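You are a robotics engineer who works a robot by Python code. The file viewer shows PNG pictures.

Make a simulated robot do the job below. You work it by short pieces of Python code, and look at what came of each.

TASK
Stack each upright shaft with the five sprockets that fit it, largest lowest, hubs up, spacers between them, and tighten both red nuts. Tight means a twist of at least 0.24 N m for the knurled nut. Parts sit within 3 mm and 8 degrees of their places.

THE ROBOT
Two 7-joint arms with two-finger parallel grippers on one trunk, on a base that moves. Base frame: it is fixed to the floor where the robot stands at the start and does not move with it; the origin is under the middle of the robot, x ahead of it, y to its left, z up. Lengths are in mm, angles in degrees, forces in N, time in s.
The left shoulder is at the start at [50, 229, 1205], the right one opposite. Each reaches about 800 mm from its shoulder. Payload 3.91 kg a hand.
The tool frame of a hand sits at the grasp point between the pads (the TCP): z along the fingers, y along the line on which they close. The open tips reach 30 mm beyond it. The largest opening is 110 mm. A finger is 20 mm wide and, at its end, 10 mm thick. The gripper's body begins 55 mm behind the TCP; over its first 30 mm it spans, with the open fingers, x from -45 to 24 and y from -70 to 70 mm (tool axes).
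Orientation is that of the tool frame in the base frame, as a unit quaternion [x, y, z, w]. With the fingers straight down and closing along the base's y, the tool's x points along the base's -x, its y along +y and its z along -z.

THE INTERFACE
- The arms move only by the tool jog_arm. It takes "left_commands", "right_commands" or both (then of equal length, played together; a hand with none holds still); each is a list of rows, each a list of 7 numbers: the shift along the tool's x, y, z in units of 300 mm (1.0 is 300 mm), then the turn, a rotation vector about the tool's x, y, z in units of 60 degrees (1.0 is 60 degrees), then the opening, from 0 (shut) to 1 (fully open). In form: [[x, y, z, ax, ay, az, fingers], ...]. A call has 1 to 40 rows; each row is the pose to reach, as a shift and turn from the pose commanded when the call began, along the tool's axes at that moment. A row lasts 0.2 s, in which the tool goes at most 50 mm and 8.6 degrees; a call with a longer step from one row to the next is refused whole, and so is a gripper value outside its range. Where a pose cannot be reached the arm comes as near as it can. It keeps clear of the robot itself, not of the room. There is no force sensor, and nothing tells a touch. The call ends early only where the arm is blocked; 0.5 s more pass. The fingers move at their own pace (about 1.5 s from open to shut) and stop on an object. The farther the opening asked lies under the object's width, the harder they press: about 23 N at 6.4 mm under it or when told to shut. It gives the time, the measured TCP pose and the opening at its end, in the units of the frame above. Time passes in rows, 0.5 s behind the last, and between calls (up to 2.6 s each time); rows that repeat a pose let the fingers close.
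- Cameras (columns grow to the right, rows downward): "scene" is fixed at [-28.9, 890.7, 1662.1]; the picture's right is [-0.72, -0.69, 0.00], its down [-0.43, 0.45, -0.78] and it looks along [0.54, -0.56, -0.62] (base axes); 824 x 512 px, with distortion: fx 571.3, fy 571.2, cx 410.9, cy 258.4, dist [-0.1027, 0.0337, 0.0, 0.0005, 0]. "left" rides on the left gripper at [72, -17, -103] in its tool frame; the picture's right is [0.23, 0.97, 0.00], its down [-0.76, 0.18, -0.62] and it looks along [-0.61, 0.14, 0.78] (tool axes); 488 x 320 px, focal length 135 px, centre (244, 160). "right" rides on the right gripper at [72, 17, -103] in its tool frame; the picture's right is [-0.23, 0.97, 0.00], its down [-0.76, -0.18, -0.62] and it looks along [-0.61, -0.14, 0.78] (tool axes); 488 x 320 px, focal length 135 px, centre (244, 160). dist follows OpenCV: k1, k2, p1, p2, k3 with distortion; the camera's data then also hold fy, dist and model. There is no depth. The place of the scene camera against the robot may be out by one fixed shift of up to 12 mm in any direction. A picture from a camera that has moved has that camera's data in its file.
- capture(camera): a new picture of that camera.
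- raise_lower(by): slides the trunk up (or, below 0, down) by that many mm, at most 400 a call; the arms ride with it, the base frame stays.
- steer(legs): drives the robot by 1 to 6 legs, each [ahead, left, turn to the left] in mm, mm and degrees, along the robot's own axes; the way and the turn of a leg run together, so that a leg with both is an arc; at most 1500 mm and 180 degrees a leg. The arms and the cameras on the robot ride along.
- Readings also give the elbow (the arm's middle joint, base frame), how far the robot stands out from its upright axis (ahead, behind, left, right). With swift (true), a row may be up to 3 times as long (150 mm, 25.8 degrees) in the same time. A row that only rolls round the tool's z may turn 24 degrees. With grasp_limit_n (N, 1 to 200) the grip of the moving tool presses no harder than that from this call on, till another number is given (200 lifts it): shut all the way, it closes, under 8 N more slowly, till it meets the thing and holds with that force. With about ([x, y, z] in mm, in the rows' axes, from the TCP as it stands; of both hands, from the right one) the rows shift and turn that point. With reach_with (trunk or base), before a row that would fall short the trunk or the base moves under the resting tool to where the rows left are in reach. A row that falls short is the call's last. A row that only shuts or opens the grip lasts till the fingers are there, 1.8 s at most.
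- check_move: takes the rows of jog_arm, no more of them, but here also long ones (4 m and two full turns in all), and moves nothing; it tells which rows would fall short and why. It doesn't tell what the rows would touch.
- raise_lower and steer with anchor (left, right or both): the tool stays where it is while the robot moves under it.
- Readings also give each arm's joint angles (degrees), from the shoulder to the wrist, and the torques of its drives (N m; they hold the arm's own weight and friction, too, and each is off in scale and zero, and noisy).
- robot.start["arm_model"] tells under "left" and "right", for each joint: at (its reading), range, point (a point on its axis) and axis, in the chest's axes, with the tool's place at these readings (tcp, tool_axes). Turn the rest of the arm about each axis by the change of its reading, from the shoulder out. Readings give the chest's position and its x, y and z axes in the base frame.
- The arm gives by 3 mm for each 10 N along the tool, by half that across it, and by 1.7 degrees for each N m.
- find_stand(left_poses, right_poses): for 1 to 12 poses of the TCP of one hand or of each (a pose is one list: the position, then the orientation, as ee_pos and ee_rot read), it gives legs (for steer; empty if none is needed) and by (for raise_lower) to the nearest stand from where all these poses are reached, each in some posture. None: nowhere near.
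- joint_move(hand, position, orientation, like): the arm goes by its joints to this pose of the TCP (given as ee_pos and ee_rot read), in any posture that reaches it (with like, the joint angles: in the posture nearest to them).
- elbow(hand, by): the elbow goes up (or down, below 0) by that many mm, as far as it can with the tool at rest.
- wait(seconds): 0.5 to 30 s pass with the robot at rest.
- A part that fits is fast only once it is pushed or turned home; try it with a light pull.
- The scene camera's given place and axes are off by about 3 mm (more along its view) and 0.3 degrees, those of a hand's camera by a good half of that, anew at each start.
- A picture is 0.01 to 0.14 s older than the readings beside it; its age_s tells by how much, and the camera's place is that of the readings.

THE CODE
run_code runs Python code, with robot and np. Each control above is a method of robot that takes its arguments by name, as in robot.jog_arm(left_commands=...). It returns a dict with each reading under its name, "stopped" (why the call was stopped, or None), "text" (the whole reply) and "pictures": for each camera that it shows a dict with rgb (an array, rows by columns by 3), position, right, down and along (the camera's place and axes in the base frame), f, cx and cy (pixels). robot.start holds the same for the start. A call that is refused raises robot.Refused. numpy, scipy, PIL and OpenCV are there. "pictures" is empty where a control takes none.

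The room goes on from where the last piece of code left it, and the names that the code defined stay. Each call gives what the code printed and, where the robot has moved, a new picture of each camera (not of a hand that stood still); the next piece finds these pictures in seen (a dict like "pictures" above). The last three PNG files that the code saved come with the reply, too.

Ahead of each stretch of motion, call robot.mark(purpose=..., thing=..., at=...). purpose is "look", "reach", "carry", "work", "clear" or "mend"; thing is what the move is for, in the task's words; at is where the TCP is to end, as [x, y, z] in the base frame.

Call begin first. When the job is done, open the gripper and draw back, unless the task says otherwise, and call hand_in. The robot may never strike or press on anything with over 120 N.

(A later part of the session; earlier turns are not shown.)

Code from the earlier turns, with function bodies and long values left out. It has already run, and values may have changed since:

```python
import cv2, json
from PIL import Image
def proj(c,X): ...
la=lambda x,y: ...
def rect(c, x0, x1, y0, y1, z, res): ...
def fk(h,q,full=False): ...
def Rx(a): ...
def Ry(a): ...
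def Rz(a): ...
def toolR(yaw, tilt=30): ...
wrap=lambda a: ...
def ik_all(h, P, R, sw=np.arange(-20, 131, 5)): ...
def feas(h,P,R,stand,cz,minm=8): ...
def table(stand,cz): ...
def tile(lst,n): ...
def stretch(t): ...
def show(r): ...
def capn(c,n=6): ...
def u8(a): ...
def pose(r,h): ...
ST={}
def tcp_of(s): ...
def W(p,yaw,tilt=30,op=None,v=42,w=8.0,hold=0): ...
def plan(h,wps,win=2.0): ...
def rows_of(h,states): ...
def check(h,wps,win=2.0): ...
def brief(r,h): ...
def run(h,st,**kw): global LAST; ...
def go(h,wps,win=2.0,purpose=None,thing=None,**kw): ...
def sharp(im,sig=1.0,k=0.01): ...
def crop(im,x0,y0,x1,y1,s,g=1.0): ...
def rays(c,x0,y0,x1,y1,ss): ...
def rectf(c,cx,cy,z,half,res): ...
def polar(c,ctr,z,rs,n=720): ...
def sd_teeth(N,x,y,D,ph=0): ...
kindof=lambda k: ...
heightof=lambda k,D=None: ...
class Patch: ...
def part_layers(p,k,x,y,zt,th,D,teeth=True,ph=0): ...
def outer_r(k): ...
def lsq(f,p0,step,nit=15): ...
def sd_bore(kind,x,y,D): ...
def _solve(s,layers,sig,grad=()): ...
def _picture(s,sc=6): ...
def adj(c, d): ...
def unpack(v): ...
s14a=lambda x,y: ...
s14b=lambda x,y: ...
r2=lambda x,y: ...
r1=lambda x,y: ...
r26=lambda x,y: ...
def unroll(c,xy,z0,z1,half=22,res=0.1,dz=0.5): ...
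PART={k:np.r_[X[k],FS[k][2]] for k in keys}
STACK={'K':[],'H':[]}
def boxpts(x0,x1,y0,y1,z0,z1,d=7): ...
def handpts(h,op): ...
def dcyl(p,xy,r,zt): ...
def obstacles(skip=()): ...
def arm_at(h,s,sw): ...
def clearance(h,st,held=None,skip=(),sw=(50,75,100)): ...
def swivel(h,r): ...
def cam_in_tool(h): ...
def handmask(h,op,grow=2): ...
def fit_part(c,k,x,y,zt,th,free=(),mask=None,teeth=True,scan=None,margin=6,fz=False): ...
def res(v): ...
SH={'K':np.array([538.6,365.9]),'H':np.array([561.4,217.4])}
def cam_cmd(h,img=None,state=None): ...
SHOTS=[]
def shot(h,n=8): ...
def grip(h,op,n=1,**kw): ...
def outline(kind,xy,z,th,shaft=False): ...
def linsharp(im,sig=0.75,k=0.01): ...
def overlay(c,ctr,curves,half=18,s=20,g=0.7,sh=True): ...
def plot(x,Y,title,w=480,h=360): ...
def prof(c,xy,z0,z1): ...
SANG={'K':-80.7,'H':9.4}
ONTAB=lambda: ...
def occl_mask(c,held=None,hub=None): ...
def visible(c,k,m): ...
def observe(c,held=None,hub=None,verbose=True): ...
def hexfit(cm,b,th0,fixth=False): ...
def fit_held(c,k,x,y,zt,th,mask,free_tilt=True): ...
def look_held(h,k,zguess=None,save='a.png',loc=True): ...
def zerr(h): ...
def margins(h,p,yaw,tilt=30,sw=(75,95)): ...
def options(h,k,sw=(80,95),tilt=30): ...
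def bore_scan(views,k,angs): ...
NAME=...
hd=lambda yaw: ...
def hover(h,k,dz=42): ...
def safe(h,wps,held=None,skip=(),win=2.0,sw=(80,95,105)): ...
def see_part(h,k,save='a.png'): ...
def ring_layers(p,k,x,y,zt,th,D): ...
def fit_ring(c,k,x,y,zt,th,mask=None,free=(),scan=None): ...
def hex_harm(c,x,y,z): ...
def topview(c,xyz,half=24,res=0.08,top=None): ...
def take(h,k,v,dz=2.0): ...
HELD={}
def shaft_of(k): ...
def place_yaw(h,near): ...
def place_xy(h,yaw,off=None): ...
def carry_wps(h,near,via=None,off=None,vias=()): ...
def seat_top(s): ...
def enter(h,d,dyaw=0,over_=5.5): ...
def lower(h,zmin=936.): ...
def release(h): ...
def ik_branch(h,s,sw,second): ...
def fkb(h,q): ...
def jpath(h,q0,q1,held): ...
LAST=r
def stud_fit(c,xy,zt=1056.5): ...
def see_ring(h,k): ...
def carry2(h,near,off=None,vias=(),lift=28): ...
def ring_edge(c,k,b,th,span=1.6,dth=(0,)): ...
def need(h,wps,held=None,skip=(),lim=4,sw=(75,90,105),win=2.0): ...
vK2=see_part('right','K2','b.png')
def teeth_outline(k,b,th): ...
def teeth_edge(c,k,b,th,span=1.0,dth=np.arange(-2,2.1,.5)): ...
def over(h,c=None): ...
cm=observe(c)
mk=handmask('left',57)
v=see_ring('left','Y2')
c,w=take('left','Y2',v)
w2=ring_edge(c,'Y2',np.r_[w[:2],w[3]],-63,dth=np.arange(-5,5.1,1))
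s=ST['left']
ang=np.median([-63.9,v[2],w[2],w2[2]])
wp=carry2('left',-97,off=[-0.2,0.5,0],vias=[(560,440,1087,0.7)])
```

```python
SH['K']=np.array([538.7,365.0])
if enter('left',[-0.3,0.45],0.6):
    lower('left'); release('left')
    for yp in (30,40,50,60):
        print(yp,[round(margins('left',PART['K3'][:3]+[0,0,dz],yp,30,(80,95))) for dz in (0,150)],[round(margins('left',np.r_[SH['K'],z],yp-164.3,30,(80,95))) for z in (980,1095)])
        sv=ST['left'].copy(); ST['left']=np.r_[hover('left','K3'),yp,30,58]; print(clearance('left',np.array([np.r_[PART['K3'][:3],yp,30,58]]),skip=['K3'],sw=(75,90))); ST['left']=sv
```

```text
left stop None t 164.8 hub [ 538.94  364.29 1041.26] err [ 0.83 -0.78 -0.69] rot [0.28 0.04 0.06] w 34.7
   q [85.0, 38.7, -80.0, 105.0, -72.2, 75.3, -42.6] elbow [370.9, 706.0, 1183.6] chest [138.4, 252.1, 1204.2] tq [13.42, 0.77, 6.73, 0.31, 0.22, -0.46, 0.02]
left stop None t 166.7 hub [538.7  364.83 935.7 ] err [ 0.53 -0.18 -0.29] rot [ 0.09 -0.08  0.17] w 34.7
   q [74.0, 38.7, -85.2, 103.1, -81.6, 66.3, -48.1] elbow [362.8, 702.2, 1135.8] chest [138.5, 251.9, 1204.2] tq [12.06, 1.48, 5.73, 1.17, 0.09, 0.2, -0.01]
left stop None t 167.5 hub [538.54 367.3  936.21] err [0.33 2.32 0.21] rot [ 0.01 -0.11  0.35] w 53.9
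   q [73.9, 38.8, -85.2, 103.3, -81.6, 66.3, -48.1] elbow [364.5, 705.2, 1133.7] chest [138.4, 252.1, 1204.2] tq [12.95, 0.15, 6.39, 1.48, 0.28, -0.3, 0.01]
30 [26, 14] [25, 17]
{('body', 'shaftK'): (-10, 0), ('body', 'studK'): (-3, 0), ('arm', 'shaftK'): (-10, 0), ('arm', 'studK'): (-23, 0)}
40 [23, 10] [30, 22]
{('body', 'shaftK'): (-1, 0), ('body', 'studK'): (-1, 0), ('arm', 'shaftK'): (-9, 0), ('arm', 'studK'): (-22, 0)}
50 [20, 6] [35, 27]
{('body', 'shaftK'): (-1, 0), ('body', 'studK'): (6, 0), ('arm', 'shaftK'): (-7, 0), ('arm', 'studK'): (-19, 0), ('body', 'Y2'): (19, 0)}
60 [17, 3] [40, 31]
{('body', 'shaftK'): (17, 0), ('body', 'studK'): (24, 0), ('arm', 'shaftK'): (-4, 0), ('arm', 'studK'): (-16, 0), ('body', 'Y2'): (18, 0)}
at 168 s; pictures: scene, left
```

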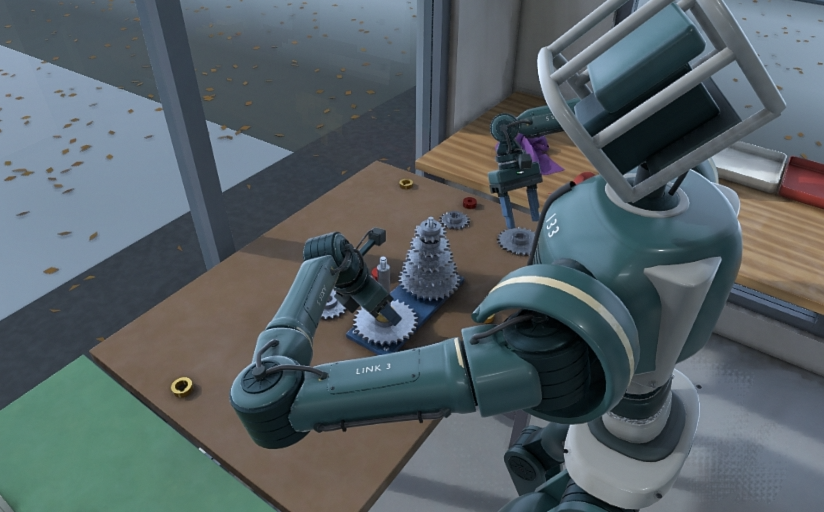

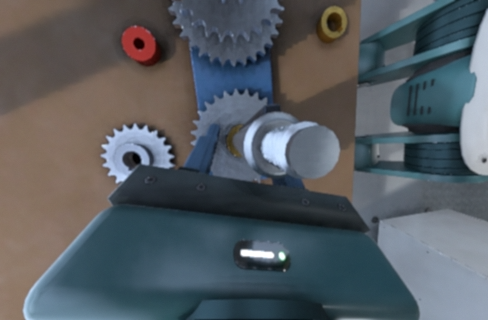

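```python
def clear_at(h,s,skip,sw,at_shaft=None):
    O=[o for o in obstacles(skip) if not (at_shaft and o[0] in('shaft'+at_shaft,'stud'+at_shaft)+tuple(STACK[at_shaft]))]
    P,R=tcp_of(s); f,b=handpts(h,56); b=b@R.T+P; A=arm_at(h,s,sw)
    if len(A)<len(sw): return -99
    arm=np.vstack([E+(Wr-E)*np.linspace(0,1,16)[:,None] for m,t,q,E,Wr in A])
    return min(min(dcyl(b,xy,rr,zt),dcyl(arm,xy,rr,zt)-55) for n,xy,rr,zt in O if zt>915)
def search(k,zseat,tilts=(30,15,0),extra=()):
    d0=(SANG['K']-PART[k][3])%360; sv=list(STACK['K']); STACK['K']+=list(extra)
    for h,sw in (('left',(80,95)),('right',(95,110))):
        for tilt in tilts:
            out=[]
            for yp in range(-170,181,10):
                mp=min(margins(h,PART[k][:3]+[0,0,dz],yp,tilt,sw) for dz in(0,100))
                if mp<5: continue
                cp=clear_at(h,np.r_[PART[k][:3],yp,tilt,56],(k,),sw)
                if cp<10: continue
                for d in (d0,d0-360):
                    if abs(d)>260 or abs(yp+d)>190: continue
                    m=min([mp]+[margins(h,np.r_[SH['K'],z],yp+d,tilt,sw) for z in(zseat,1095)])
                    if m<5: continue
                    cl=min(cp,clear_at(h,np.r_[SH['K'],zseat,yp+d,tilt,56],(k,),sw,'K'))
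                    if cl>=10: out.append((round(float(m)),round(float(cl)),yp,round(float(yp+d))))
            if out: print(k,h,tilt,sorted(out,key=lambda o:-min(o[0],22)-min(o[1],40)/4)[:5])
    STACK['K'][:]=sv
search('K2',952,(30,))
search('K3',982,extra=['K2','Y4'])
search('K4',1012,extra=['K2','Y4','K3','Y1'])
search('K5',1042,(30,),extra=['K2','Y4','K3','Y1','K4','Y3'])
search('Y4',964,(30,),extra=['K2']); search('Y1',994,extra=['K2','Y4','K3']); search('Y3',1024,extra=['K2','Y4','K3','Y1','K4'])
```

```text
K2 right 30 [(15, 51, 150, 6), (14, 44, 160, 16), (11, 58, 140, -4), (11, 34, 170, 26), (6, 67, 130, -14)]
K3 left 15 [(16, 21, 40, -124), (14, 26, 30, -134), (16, 18, 50, -114), (14, 19, 60, -104), (12, 24, 20, -144)]
K3 left 0 [(9, 44, -150, 46), (9, 48, -140, 56), (9, 49, -130, 66), (9, 42, -120, 76), (9, 44, -10, 186)]
K3 right 15 [(16, 22, -10, 186), (16, 22, -10, -174), (14, 26, 0, -164), (12, 28, 140, -24), (14, 19, -20, 176)]
K3 right 0 [(13, 34, -170, 26), (13, 34, -90, 106), (13, 34, -80, 116), (13, 34, -70, 126), (13, 34, -60, 136)]
K4 right 30 [(24, 54, 110, 26), (24, 40, 120, 36), (20, 66, 100, 16), (19, 31, 130, 46), (15, 76, 90, 6)]
K4 right 15 [(23, 53, 120, 36), (24, 48, 130, 46), (23, 48, 140, 56), (21, 61, 110, 26), (21, 53, 150, 66)]
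K4 right 0 [(20, 72, -100, -184), (20, 74, -90, -174), (20, 73, -80, -164), (20, 72, -70, -154), (20, 72, -60, -144)]
K5 left 30 [(23, 134, -100, -122), (28, 144, -90, -112), (32, 141, -80, -102), (36, 129, -70, -92), (32, 117, -60, -82)]
Y4 right 30 [(24, 21, -10, 159), (18, 35, 0, 169), (30, 11, -20, 149), (22, 10, -50, 119), (13, 45, 10, 179)]
Y1 left 30 [(13, 91, 100, -138), (12, 102, 110, -128), (10, 80, 90, -148)]
Y1 left 15 [(16, 85, 110, -128), (16, 95, 120, -118), (13, 76, 100, -138), (11, 69, 90, -148), (8, 65, 80, -158)]
Y1 left 0 [(9, 64, -150, -28), (9, 59, -140, -18), (9, 58, -130, -8), (9, 60, -120, 2), (9, 61, -110, 12)]
Y3 left 15 [(20, 13, -170, -33), (18, 13, 180, -43), (18, 12, -160, -23), (16, 12, 170, -53)]
Y3 left 0 [(9, 45, -170, -33), (9, 41, -160, -23), (9, 42, 40, 177), (9, 42, 40, -183), (9, 40, 170, -53)]
Y3 right 30 [(6, 12, -100, 37)]
Y3 right 15 [(16, 15, -100, 37), (14, 20, -90, 47), (12, 12, -160, -23), (10, 13, -170, -33), (9, 13, 180, -43)]
Y3 right 0 [(7, 45, -170, -33), (7, 41, -160, -23), (7, 41, -30, 107), (7, 40, 170, -53), (7, 45, 180, -43)]
at 168 s; pictures: none, as the robot has not moved
```

```python
search('Y4',994,(30,),extra=['K2','Y1','K3'])
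s=ST['left']
wp=[W(s[:3]-50*hd(s[3])+[0,0,30],s[3]+5,v=25),W([640,620,1010],-10),W([680,705,965],85),W(hover('left','Y1'),105,30,54)]
need('left',wp)
r=go('left',wp,purpose='reach',thing='yellow spacer')
vY1=see_ring('left','Y1'); print('swivel',swivel('left',LAST))
```

```text
Y4 right 30 [(22, 30, -50, 119), (24, 28, -10, 159), (18, 42, 0, 169), (34, 21, -40, 129), (30, 18, -20, 149)]
30 rows; near: {} every row is in reach
left stop None t 173.8 hub [687.98 716.41 933.3 ] err [-0.57  1.35 -0.92] rot [-0.08 -0.01  0.05] w 53.9
   q [79.6, 23.4, -84.2, 41.3, -124.8, 95.9, 113.5] elbow [417.9, 638.0, 1152.7] chest [139.5, 253.5, 1202.1] tq [16.76, 1.1, 3.3, 1.01, -0.52, 0.1, 0.04]
Y1 seen at [689.74 715.76 158.69 892.23] vs map [1.18 0.67] 1.2 rms 2.8 
swivel 85
at 174 s; pictures: scene, left, a.png
```

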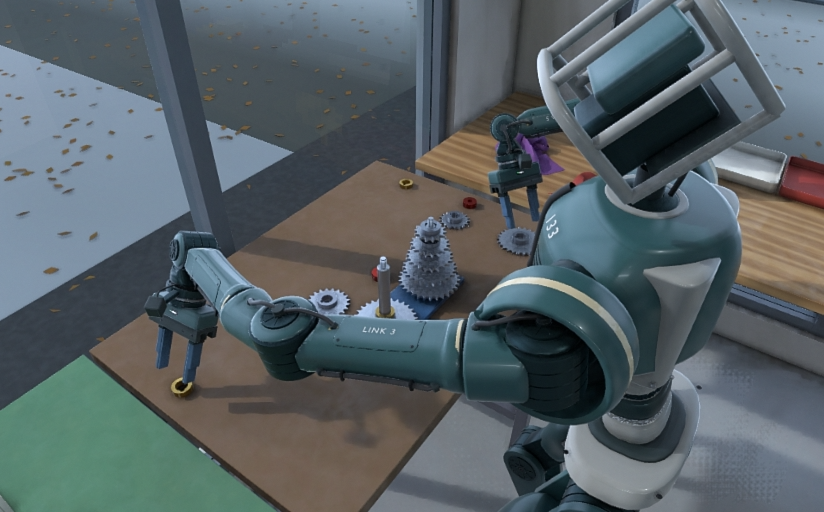

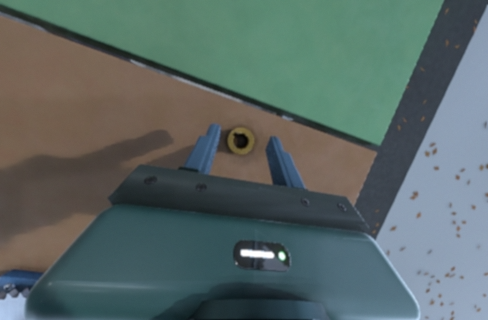

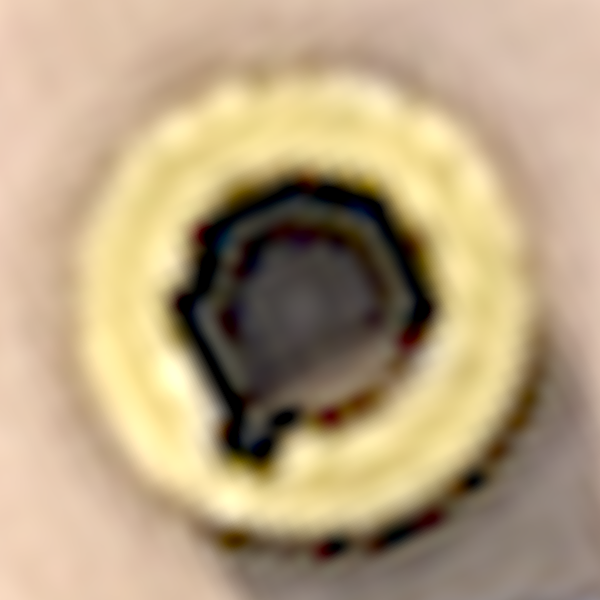

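```python
c=shot('right',4); vK2,_,_=fit_part(c,'K2',*vK2[[0,1,3,2]],mask=handmask('right',58)); print(vK2)
c,w=take('right','K2',vK2)
wp=carry2('right',16,off=[0.,0.5,0],vias=[(530,110,1094,0.45)]); print([(w_['p'],w_['yaw']) for w_ in wp]); need('right',wp[:-1],'K2',sw=(90,110))
r=go('right',wp,purpose='carry',thing=NAME['K2'])
d1,d2=over('right')
```

```text
[518.69 -49.89  63.02 898.12]
right stop None t 175.3 hub [519.26 -50.31 899.1 ] err [ 0.34 -0.99 -1.01] rot [-0.02 -0.09 -0.04] w 57.2
   q [96.0, 71.5, -120.7, 98.4, -67.0, 83.4, -130.7] elbow [388.9, -230.4, 1206.3] chest [139.7, 253.4, 1207.6] tq [9.23, -0.87, 5.4, 1.21, 0.35, 0.51, 0.05]
right stop None t 176.0 hub [519.47 -50.2  899.3 ] err [ 0.54 -0.89 -0.81] rot [-0.05 -0.08 -0.15] w 39.5
   q [96.0, 71.5, -120.7, 98.4, -67.0, 83.4, -130.7] elbow [388.9, -230.4, 1206.3] chest [139.7, 253.4, 1207.5] tq [8.63, -0.73, 5.06, 0.93, 0.34, 0.5, 0.0]
in hand [518.02 -49.87  62.81 898.12] offset fwd,left [0.63 0.81] rms 5.3 
[(array([518.9 , -49.32, 928.12]), np.float64(160.0)), (array([ 530.,  110., 1094.]), np.float64(95.42203951363831)), (array([ 538.32,  363.54, 1093.3 ]), np.float64(16.49342114141848)), (array([ 538.32,  363.54, 1064.3 ]), np.float64(16.49342114141848))]
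22 rows; near: {('part', 'studH'): (18, 13), ('fing', 'studH'): (24, 15), ('part', 'studK'): (18, 18), ('fing', 'studK'): (24, 20)} every row is in reach
right stop None t 181.3 hub [ 538.35  365.06 1063.32] err [ 0.05  1.44 -0.99] rot [0.19 0.05 0.1 ] w 39.1
   q [124.3, 5.8, -111.4, 113.7, -95.6, 65.5, 102.2] elbow [486.2, 65.3, 1374.1] chest [140.5, 253.5, 1204.2] tq [11.7, 3.48, 5.72, -3.01, -0.77, 0.23, -0.04]
in-hand change [0. 0.] 0.0
located by ['K4', 'K5', 'N1', 'Y1'] shift [ 1.3  -0.24 -0.41  0.05  0.07 -0.17] rms 0.94 map-cmd [0.03 0.95 0.23]
shaft - bore: by map [-0.03 -0.72] by stud [ 0.1  -0.47] score 0.93 dz -0.3 angle -80.7 off [ 0.63  0.81 -2.  ]
at 181 s; pictures: scene, right, a.png, b.png
```

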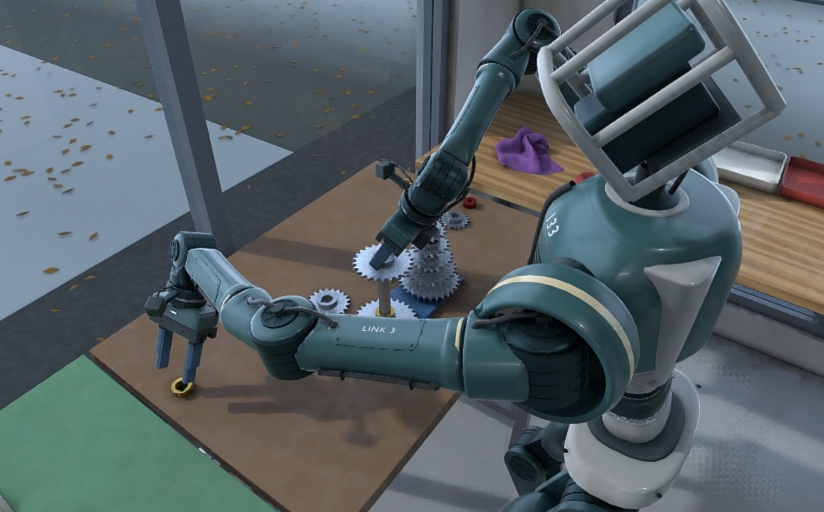

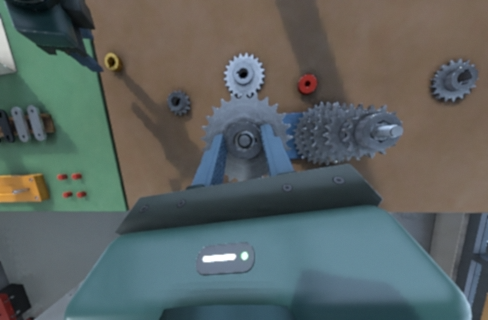

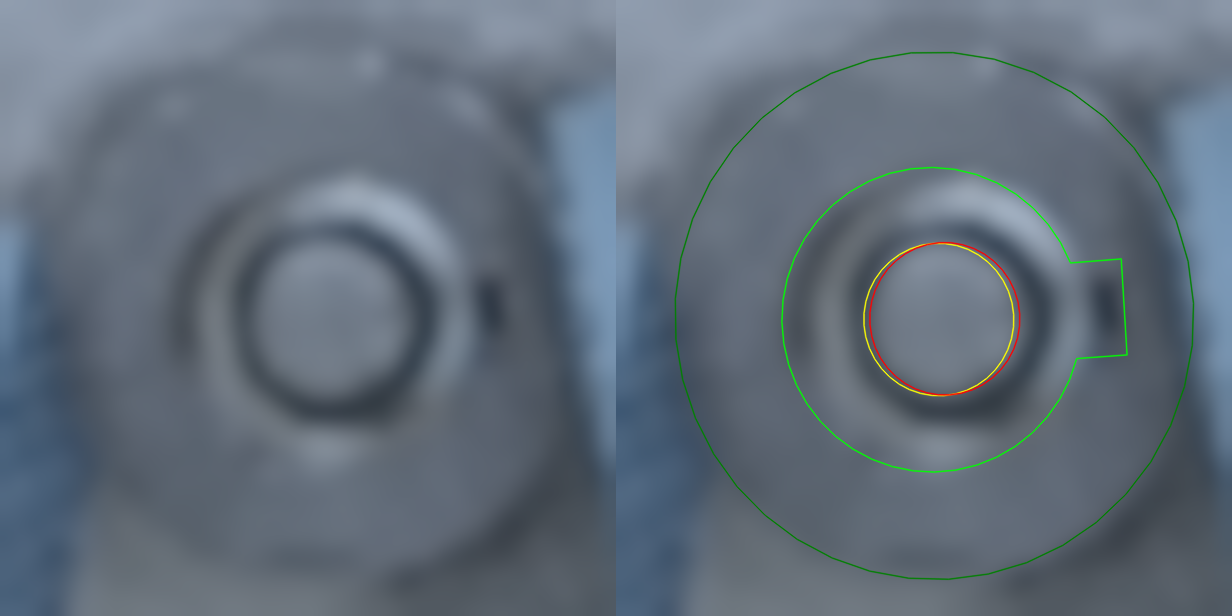

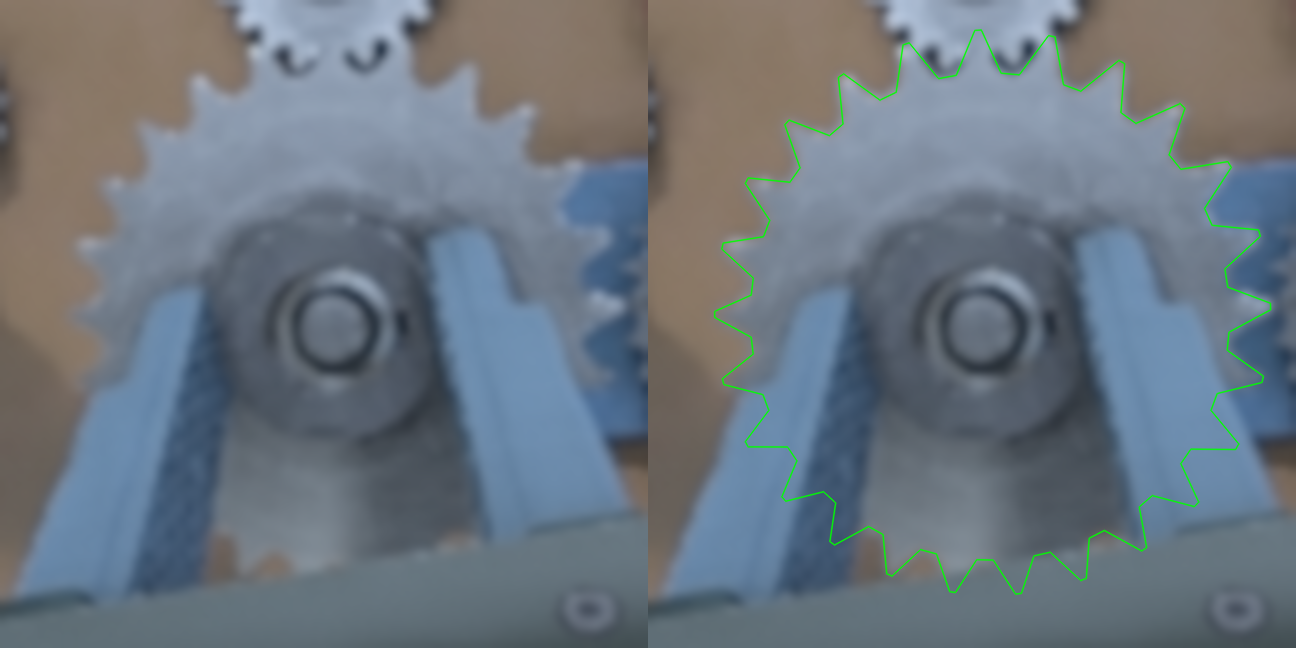

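```python
print(robot.check_move(right_commands=rows_of('right',plan('right',[W(ST['right'][:3]*[1,1,0]+[0,0,952],ST['right'][3],v=20)])))['text'])
if enter('right',[0.05,-0.5]):
    lower('right'); release('right'); print('swivel',swivel('right',LAST))
    s=ST['right']
    wp=[W(s[:3]-15*hd(s[3])+[0,0,70],s[3],v=30),W(s[:3]-22*hd(s[3])+[0,0,135],s[3]),W([690,200,1092],-15),W(hover('right','Y4'),-48,30,54)]
    need('right',wp,sw=(95,110,125))
    r=go('right',wp,purpose='reach',thing='yellow spacer')
    vY4=see_ring('right','Y4'); print('swivel',swivel('right',LAST))
```

```text
every row is in reach
right stop None t 182.6 hub [ 537.98  364.75 1046.75] err [-0.4   1.54 -1.59] rot [ 0.43 -0.06  0.17] w 39.1
   q [122.8, 5.2, -112.9, 114.3, -98.5, 64.5, 104.4] elbow [488.4, 68.7, 1365.3] chest [140.6, 253.6, 1204.2] tq [11.78, 2.51, 5.23, -1.97, -0.28, 0.73, -0.06]
right stop None t 184.3 hub [539.28 364.52 952.64] err [0.9  1.34 0.11] rot [ 0.29 -0.08  0.25] w 39.1
   q [112.1, -0.2, -122.1, 112.8, -113.6, 61.1, 115.1] elbow [509.6, 102.0, 1311.3] chest [140.6, 253.6, 1204.3] tq [12.05, 2.05, 5.05, -0.37, -0.29, 0.62, 0.01]
right stop None t 185.1 hub [537.78 362.32 952.54] err [-0.6  -0.86  0.01] rot [ 0.29 -0.08  0.25] w 56.1
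   q [112.1, 0.0, -122.2, 113.0, -113.7, 61.1, 115.1] elbow [509.4, 100.7, 1314.6] chest [140.3, 253.4, 1204.3] tq [11.55, 1.28, 4.75, -0.79, -0.35, 0.3, -0.02]
swivel 128
20 rows; near: {('fing', 'shaftK'): (13, 3), ('fing', 'studK'): (14, 5)} every row is in reach
right stop None t 189.7 hub [882.02 -43.74 933.53] err [-1.07  1.11 -0.42] rot [-0.07 -0.05 -0.15] w 53.6
   q [90.3, 25.1, -120.7, 36.4, -95.1, 62.4, 76.8] elbow [525.3, -32.4, 1197.4] chest [140.1, 252.0, 1206.8] tq [17.19, -0.06, 2.64, -1.76, -0.45, -0.13, 0.03]
Y4 seen at [884.56 -43.73 109.61 891.93] vs map [1.47 1.08] -0.6 rms 3.7 
swivel 119
at 190 s; pictures: scene, right, a.png
```

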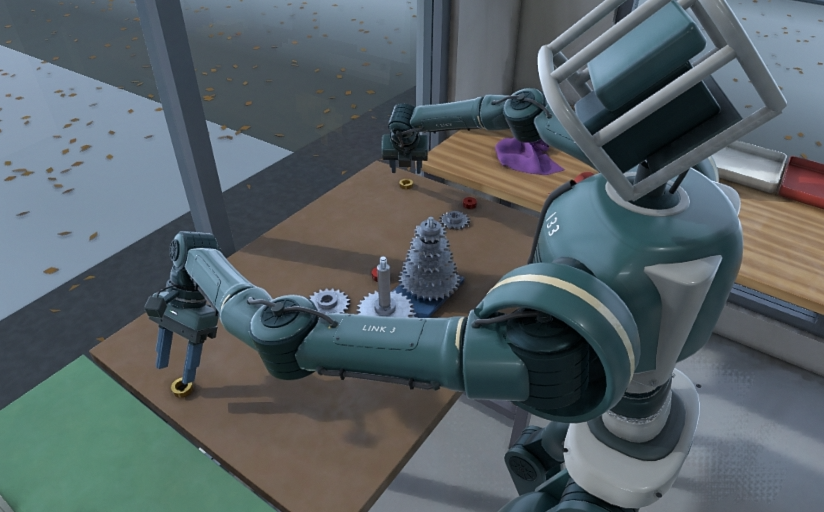

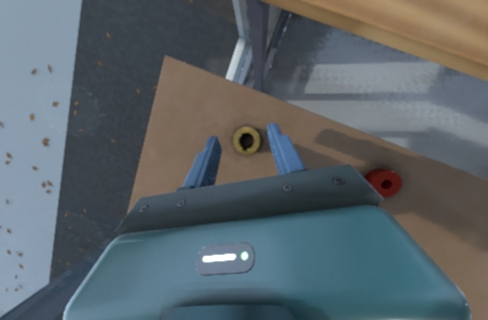

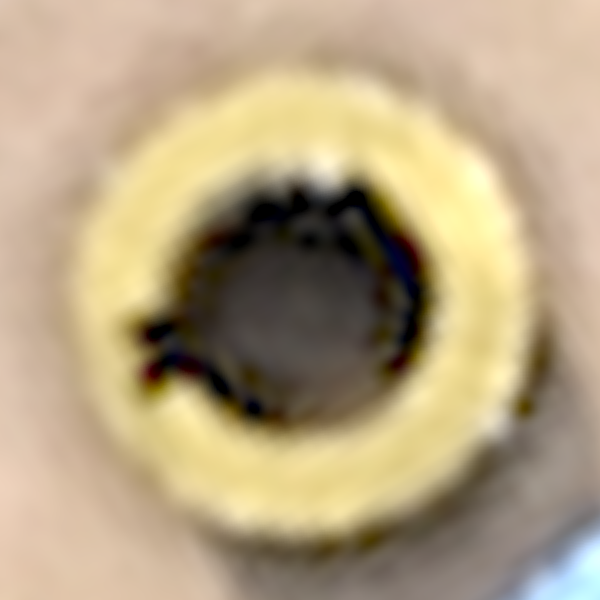

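```python
def take_ring(h,k,v,prior):
    c=shot(h,8); m=handmask(h,c['op']); v,_,_=fit_ring(c,k,v[0],v[1],v[3],v[2],m)
    c,w=take(h,k,v,dz=2.0 if ST[h][4]>20 else 0.8 if ST[h][4]>10 else -0.8)
    w2=ring_edge(c,k,np.r_[w[:2],w[3]],v[2],dth=np.arange(-5,5.1,1)); print('edge fit',w2)
    Image.fromarray(topview(c,[w2[0],w2[1],w[3]])).save('b.png')
    s=ST[h]; ang=np.median([prior,v[2],w[2],w2[2]]); print('angles',prior,v[2],w[2],w2[2],'->',ang)
    HELD[h]['ang']=ang-s[3]; HELD[h]['off']=np.r_[(Rz(-s[3])[:2,:2]@((w[:2]+w2[:2])/2-s[:2]))[0],{'left':-0.25,'right':0.6}[h],HELD[h]['off'][2]]
take_ring('left','Y1',vY1,157.3)
wp=carry2('left',-133,off=[0.3,0.2,0],vias=[(670,660,1020,0.25),(590,470,1087,0.7)]); print([(w_['p'],w_['yaw']) for w_ in wp]); need('left',wp[:-1],'Y1')
r=go('left',wp,purpose='carry',thing='yellow spacer')
d1,d2=over('left')
```

```text
left stop None t 190.9 hub [689.86 714.83 892.8 ] err [ 0.02 -0.33 -1.42] rot [-0.07 -0.08 -0.3 ] w 53.9
   q [75.9, 20.4, -85.0, 35.2, -125.6, 90.4, 113.0] elbow [422.0, 625.0, 1135.9] chest [140.1, 252.1, 1206.8] tq [16.56, 0.5, 2.91, 0.57, -0.5, 0.1, 0.05]
left stop None t 191.6 hub [690.29 715.6  894.68] err [0.42 0.47 0.48] rot [-0.16 -0.19 -0.25] w 34.9
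   q [75.8, 20.6, -85.0, 35.8, -125.6, 90.5, 113.3] elbow [420.9, 624.9, 1135.9] chest [140.1, 252.1, 1206.8] tq [16.78, 1.45, 3.02, 0.64, -0.45, 0.2, 0.0]
in hand [690.88 715.47 158.4  892.23] offset fwd,left [-0.   -1.16] rms 3.4 
edge fit [690.48 715.07 157.99]
angles 157.3 156.9899872888102 158.39975108270744 157.9899872888102 -> 157.6449936444051
[(array([689.76, 715.17, 922.23]), np.float64(105.0)), (array([ 670.,  660., 1020.]), np.float64(45.41375158889872)), (array([ 590.,  470., 1087.]), np.float64(-61.84149555108357)), (array([ 538.48,  364.52, 1087.  ]), np.float64(-133.34499364440512)), (array([ 538.48,  364.52, 1058.  ]), np.float64(-133.34499364440512))]
34 rows; near: {('part', 'studK'): (18, 30), ('fing', 'studK'): (22, 32)} every row is in reach
left stop None t 199.3 hub [ 538.85  364.52 1057.91] err [ 0.31  0.04 -0.09] rot [-0.11 -0.13  0.1 ] w 34.9
   q [85.0, 27.3, -75.9, 88.8, -64.9, 96.1, -77.7] elbow [412.7, 657.9, 1183.8] chest [138.7, 253.0, 1202.0] tq [14.02, 0.58, 6.44, 0.71, 0.44, -0.22, 0.04]
in-hand change [-0.2 -0.8] 0.0
located by ['N1', 'Y3'] shift [ 0.49 -0.97  0.56  0.03  0.05  0.11] rms 0.56 map-cmd [ 0.15 -0.34  0.06]
shaft - bore: by map [0.02 1.3 ] by stud [0.2  0.26] score 1.09 dz -0.0 angle -80.7 off [-0.15 -0.25 -2.  ]
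at 199 s; pictures: scene, left, b.png, a.png
```

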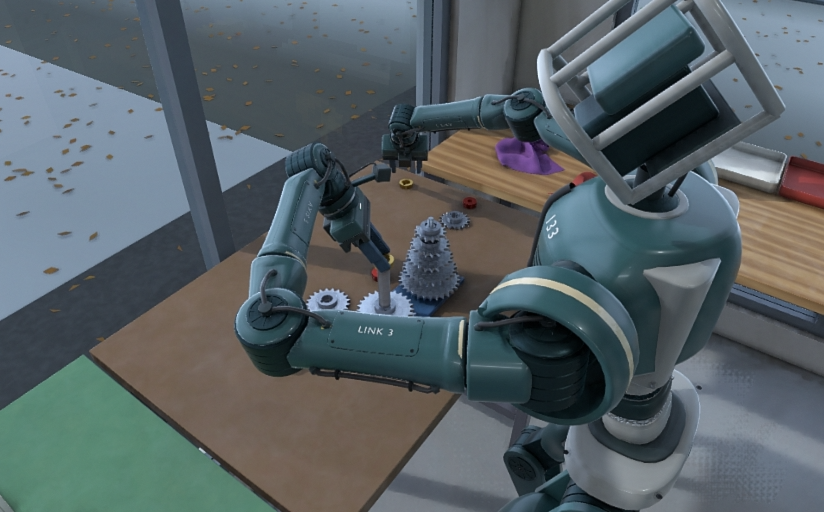

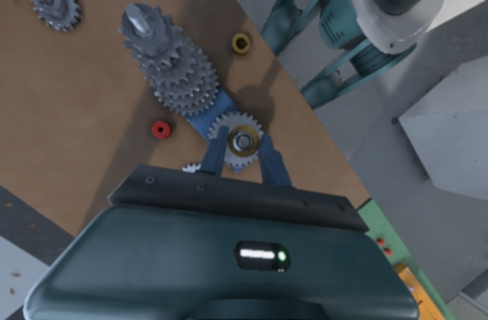

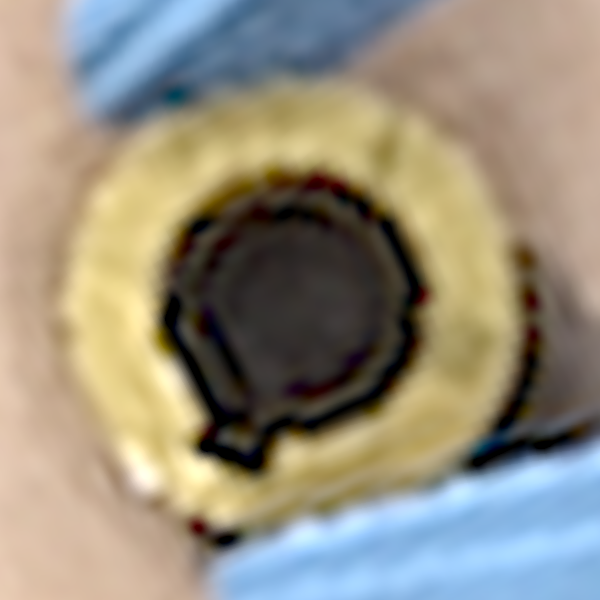

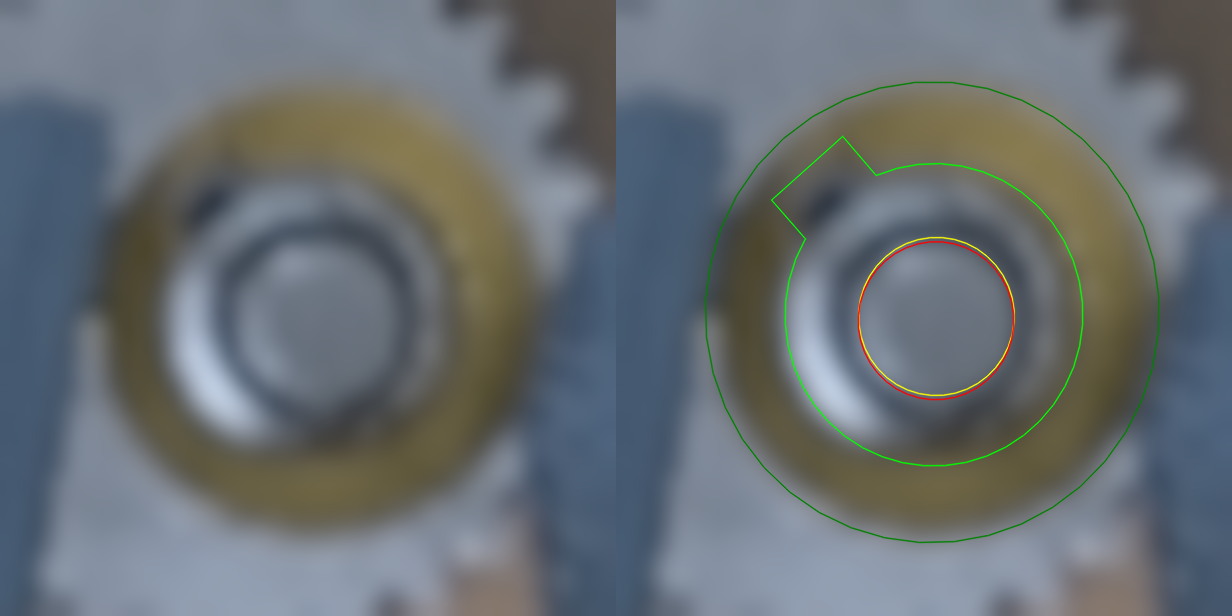

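```python
if enter('left',[0.2,0.5]):
    lower('left'); release('left'); print('swivel',swivel('left',LAST))
    s=ST['left']
    for tl in (10,12,14): print(tl,[ (round(margins('left',PART['K3'][:3],32,tl,(sw,))),round(clear_at('left',np.r_[PART['K3'][:3],32,tl,56],('K3',),(sw,)))) for sw in (75,85,95)],[round(margins('left',np.r_[SH['K'],1095],-132,tl,(sw,))) for sw in (75,85,95)])
    wp=[W(s[:3]-55*hd(s[3])+[0,0,30],s[3]+3,v=25),W([650,420,1010],-70,22),W([672,400,985],0,14),W(hover('left','K3'),32,13,58)]
    need('left',wp)
```

```text
left stop None t 200.5 hub [ 538.35  364.92 1041.81] err [-0.39 -0.06 -0.19] rot [-0.11 -0.13  0.1 ] w 34.9
   q [83.5, 27.6, -76.6, 89.1, -66.2, 95.0, -78.5] elbow [410.9, 657.5, 1174.6] chest [138.7, 253.0, 1202.0] tq [13.8, -0.39, 6.35, 0.31, 0.38, -0.22, -0.05]
left stop None t 202.1 hub [539.03 365.46 966.44] err [0.31 0.54 2.21] rot [-0.27 -0.04  0.16] w 34.9
   q [76.1, 27.9, -80.1, 88.3, -72.5, 89.2, -83.2] elbow [399.0, 661.4, 1136.3] chest [138.4, 252.9, 1202.1] tq [12.24, -0.24, 5.2, 0.73, 0.03, -0.12, -0.1]
left stop None t 202.9 hub [538.93 365.26 963.54] err [ 0.21  0.34 -0.69] rot [-0.27 -0.04  0.16] w 53.9
   q [76.0, 27.9, -80.2, 88.3, -72.6, 89.1, -83.3] elbow [402.9, 655.9, 1134.4] chest [138.7, 253.0, 1202.0] tq [13.73, 0.62, 6.32, 1.56, 0.41, -0.11, 0.01]
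swivel 78
10 [(27, 32), (32, 32), (37, 32)] [9, 17, 24]
12 [(27, 29), (32, 29), (37, 29)] [10, 17, 24]
14 [(27, 26), (32, 26), (37, 26)] [11, 18, 25]
25 rows; near: {('fing', 'studK'): (21, 1)} every row is in reach
at 203 s; pictures: scene, left
```

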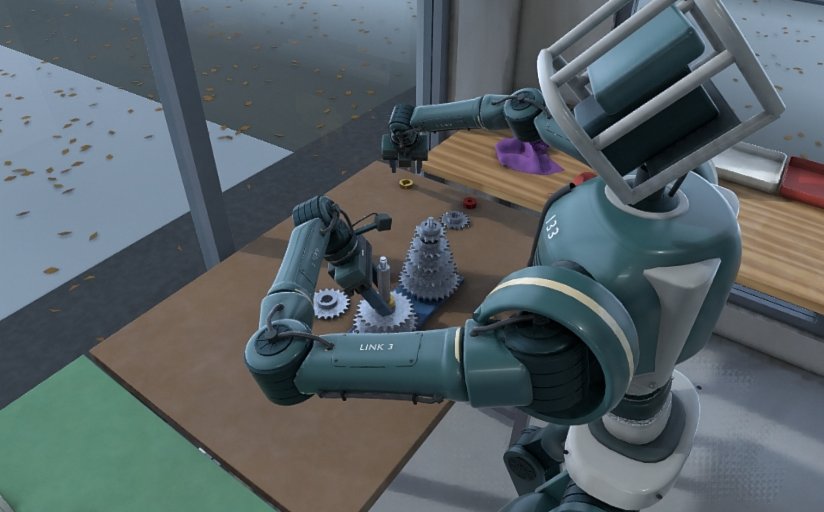

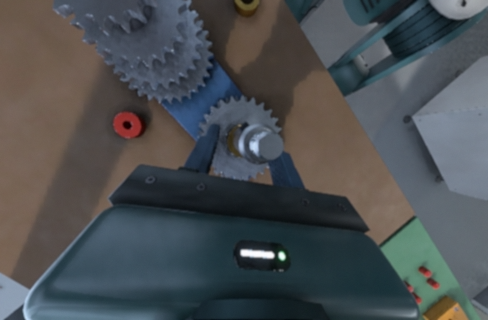

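```python
r=go('left',wp,purpose='reach',thing=NAME['K3'])
v=see_part('left','K3'); print('swivel',swivel('left',LAST))
print(fit_part(SHOTS[-1],'K3',*v[[0,1,3,2]],mask=handmask('left',58),fz=True)[:2])
```

```text
left stop None t 208.2 hub [673.01 396.23 940.54] err [-0.44 -0.34  0.12] rot [ 0.1   0.01 -0.08] w 57.8
   q [83.5, 15.3, -91.5, 77.9, -108.5, 84.7, 86.5] elbow [439.0, 598.4, 1171.0] chest [141.0, 254.7, 1205.5] tq [15.19, -0.1, 5.94, 0.64, -0.34, -0.02, 0.01]
K3 seen at [674.06 396.94  83.85 898.42] vs map [0.61 0.39] 0.3 rms 4.8
swivel 89
(array([674.2 , 397.15,  83.85, 899.54]), 4.807511886926024)
at 208 s; pictures: scene, left, a.png
```

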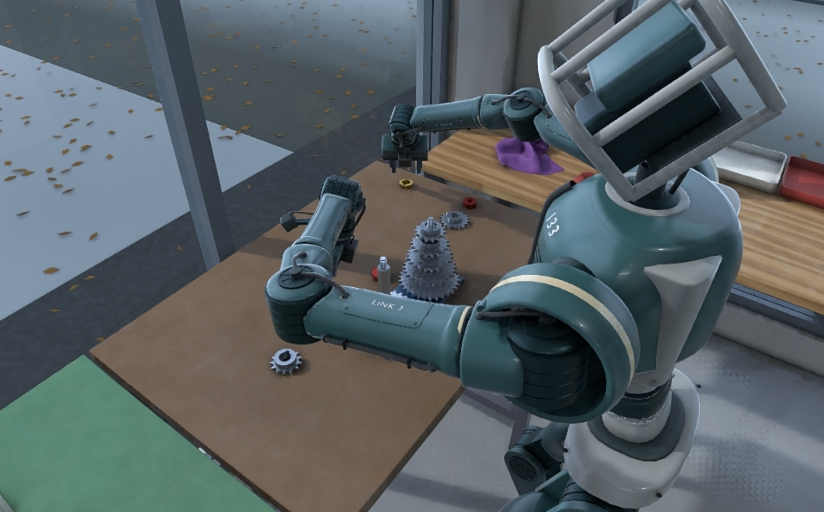

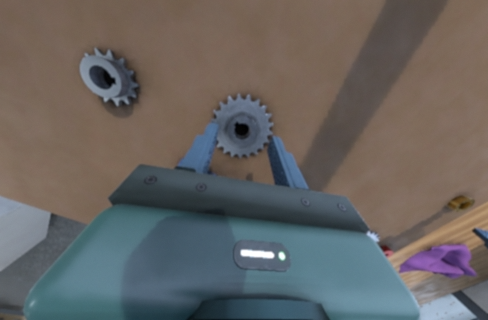

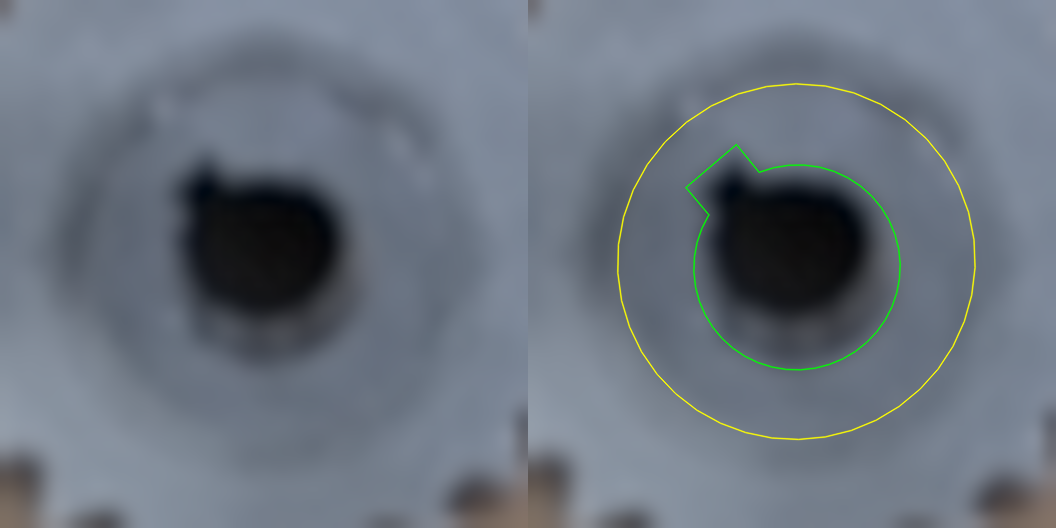

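```python
print(clearance('left',plan('left',[W([v[0],v[1],899],32,13)]),skip=['K3'],sw=(80,90)))
c,w=take('left','K3',v,dz=0.6)
wp=carry2('left',-132,off=[0.3,0.2,0],vias=[(670,398,1040,0.25),(620,385,1093,0.65)]); print([(w_['p'],w_['yaw']) for w_ in wp]); need('left',wp[:-1],'K3')
r=go('left',wp,purpose='carry',thing=NAME['K3'])
d1,d2=over('left')
```

```text
{}
left stop None t 209.5 hub [673.14 396.88 898.95] err [-1.01 -0.05 -0.08] rot [ 0.26 -0.07 -0.18] w 57.8
   q [79.8, 14.5, -93.4, 75.6, -111.3, 80.8, 86.4] elbow [435.0, 595.3, 1150.3] chest [141.0, 254.8, 1205.5] tq [15.02, 0.14, 5.85, 1.07, -0.31, -0.08, 0.04]
left stop None t 210.3 hub [673.14 396.98 898.95] err [-1.01  0.05 -0.08] rot [ 0.26 -0.07 -0.18] w 39.2
   q [79.8, 14.5, -93.5, 75.6, -111.4, 80.8, 86.4] elbow [435.0, 595.3, 1150.3] chest [141.0, 254.8, 1205.5] tq [15.32, -0.6, 5.85, 0.64, -0.2, 0.0, 0.0]
in hand [674.46 396.39  83.94 898.42] offset fwd,left [ 0.05 -0.58] rms 5.3 
[(array([674.12, 396.85, 927.02]), np.float64(32.0)), (array([ 670.,  398., 1040.]), np.float64(-9.159394280558303)), (array([ 620.,  385., 1093.]), np.float64(-75.0144251294516)), (array([ 538.86,  364.44, 1091.9 ]), np.float64(-132.6375771222332)), (array([ 538.86,  364.44, 1062.9 ]), np.float64(-132.6375771222332))]
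24 rows; near: {('part', 'studK'): (17, 21)} every row is in reach
left stop None t 216.2 hub [ 538.7   365.49 1063.74] err [-0.16  1.08  0.84] rot [-0.06  0.03  0.14] w 39.2
   q [88.3, 25.6, -76.4, 97.2, -77.4, 98.2, -68.2] elbow [416.5, 652.7, 1200.0] chest [139.6, 252.1, 1205.9] tq [14.27, 0.47, 7.11, -0.3, 0.22, -0.24, -0.06]
in-hand change [ 0.25 -0.5 ] 0.5
located by ['N1'] shift [-0.06 -0.94 -0.34  0.11 -0.03  0.04] rms 0.47 map-cmd [0.12 1.67 0.18]
shaft - bore: by map [ 0.27 -0.45] by stud [1.04 3.06] score 0.39 dz 0.0 angle -80.5 off [ 0.05 -0.58 -0.6 ]
at 216 s; pictures: scene, left, a.png, b.png
```

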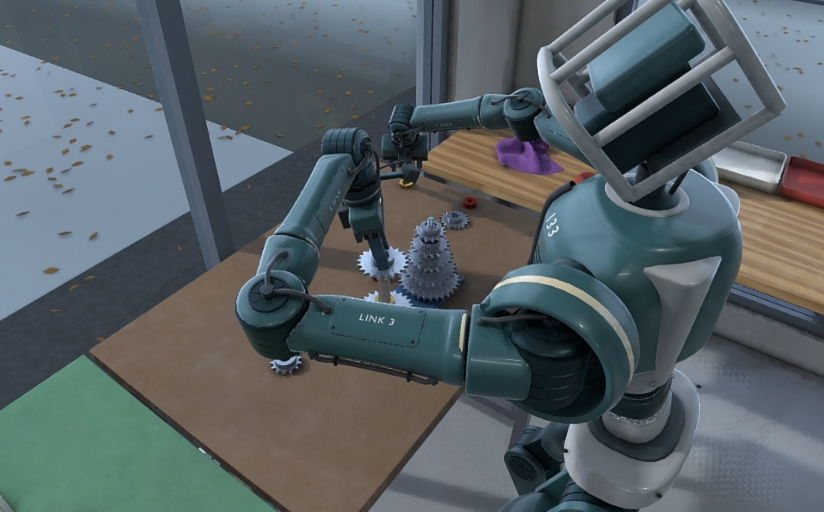

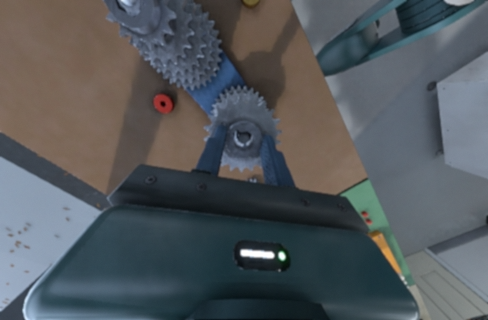

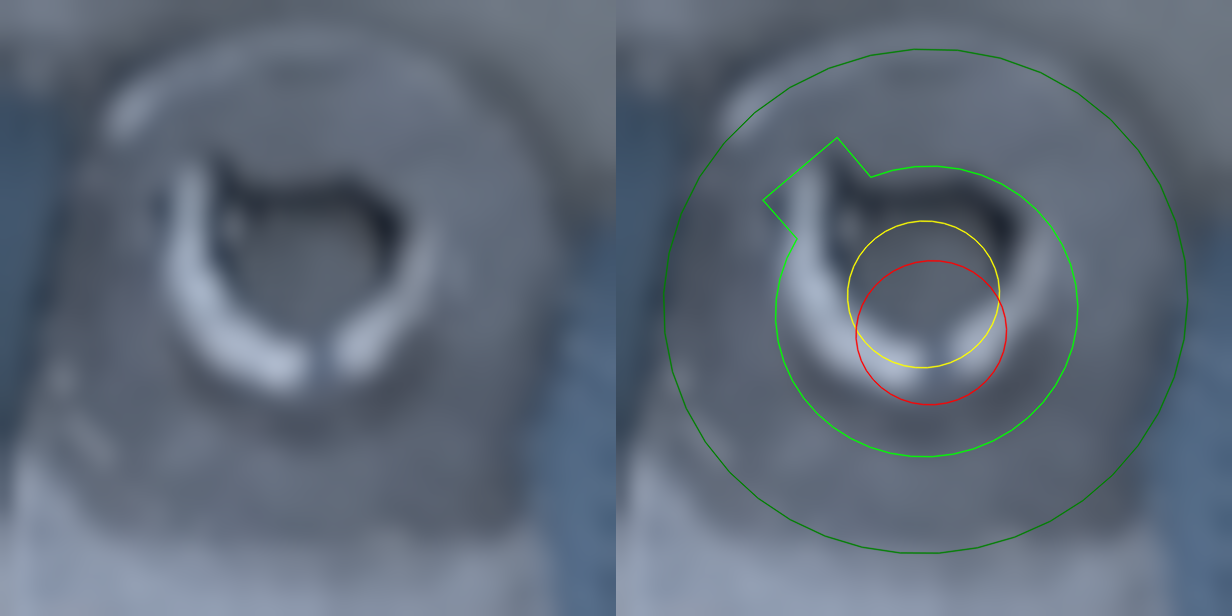

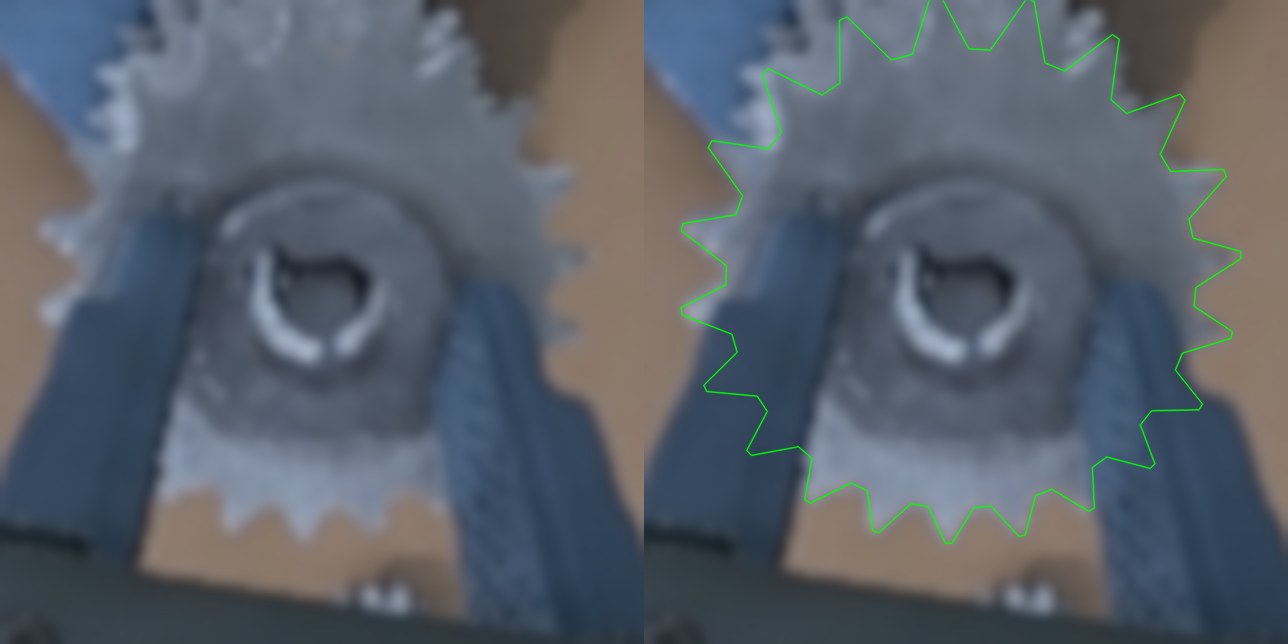

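```python
c=SHOTS[-1]; st=ST['left']; b=st[:3]+Rz(st[3])@HELD['left']['off']+[0.12,-0.25,0]
Image.fromarray(overlay(c,b,[(outline('key',b[:2],b[2],-80.6),(0,255,0)),(outline(6,b[:2],1056,0),(255,255,0)),(outline(9,b[:2],1039.5,0),(255,0,0)),(outline(11,b[:2],1037.3,0),(255,0,0))],half=17,s=21,sh=True,g=0.8)).save('a.png')
c2=[s_ for s_ in SHOTS if s_['name']=='left' and abs(s_['state'][2]-1058)<1 and abs(s_['state'][3]+133.3)<1][0]
b2=np.r_[538.48,364.52,1056]+Rz(-133.3)@[-0.15,-0.25,0]+[0.1,-0.1,0]
Image.fromarray(overlay(c2,b2,[(outline(6,b2[:2],1056,0),(255,255,0)),(outline(9,b2[:2],1039.5,0),(255,0,0)),(outline(11,b2[:2],1037.3,0),(255,0,0))],half=17,s=21,sh=True,g=0.8)).save('b.png')
```

```text
at 216 s; pictures: a.png, b.png
```

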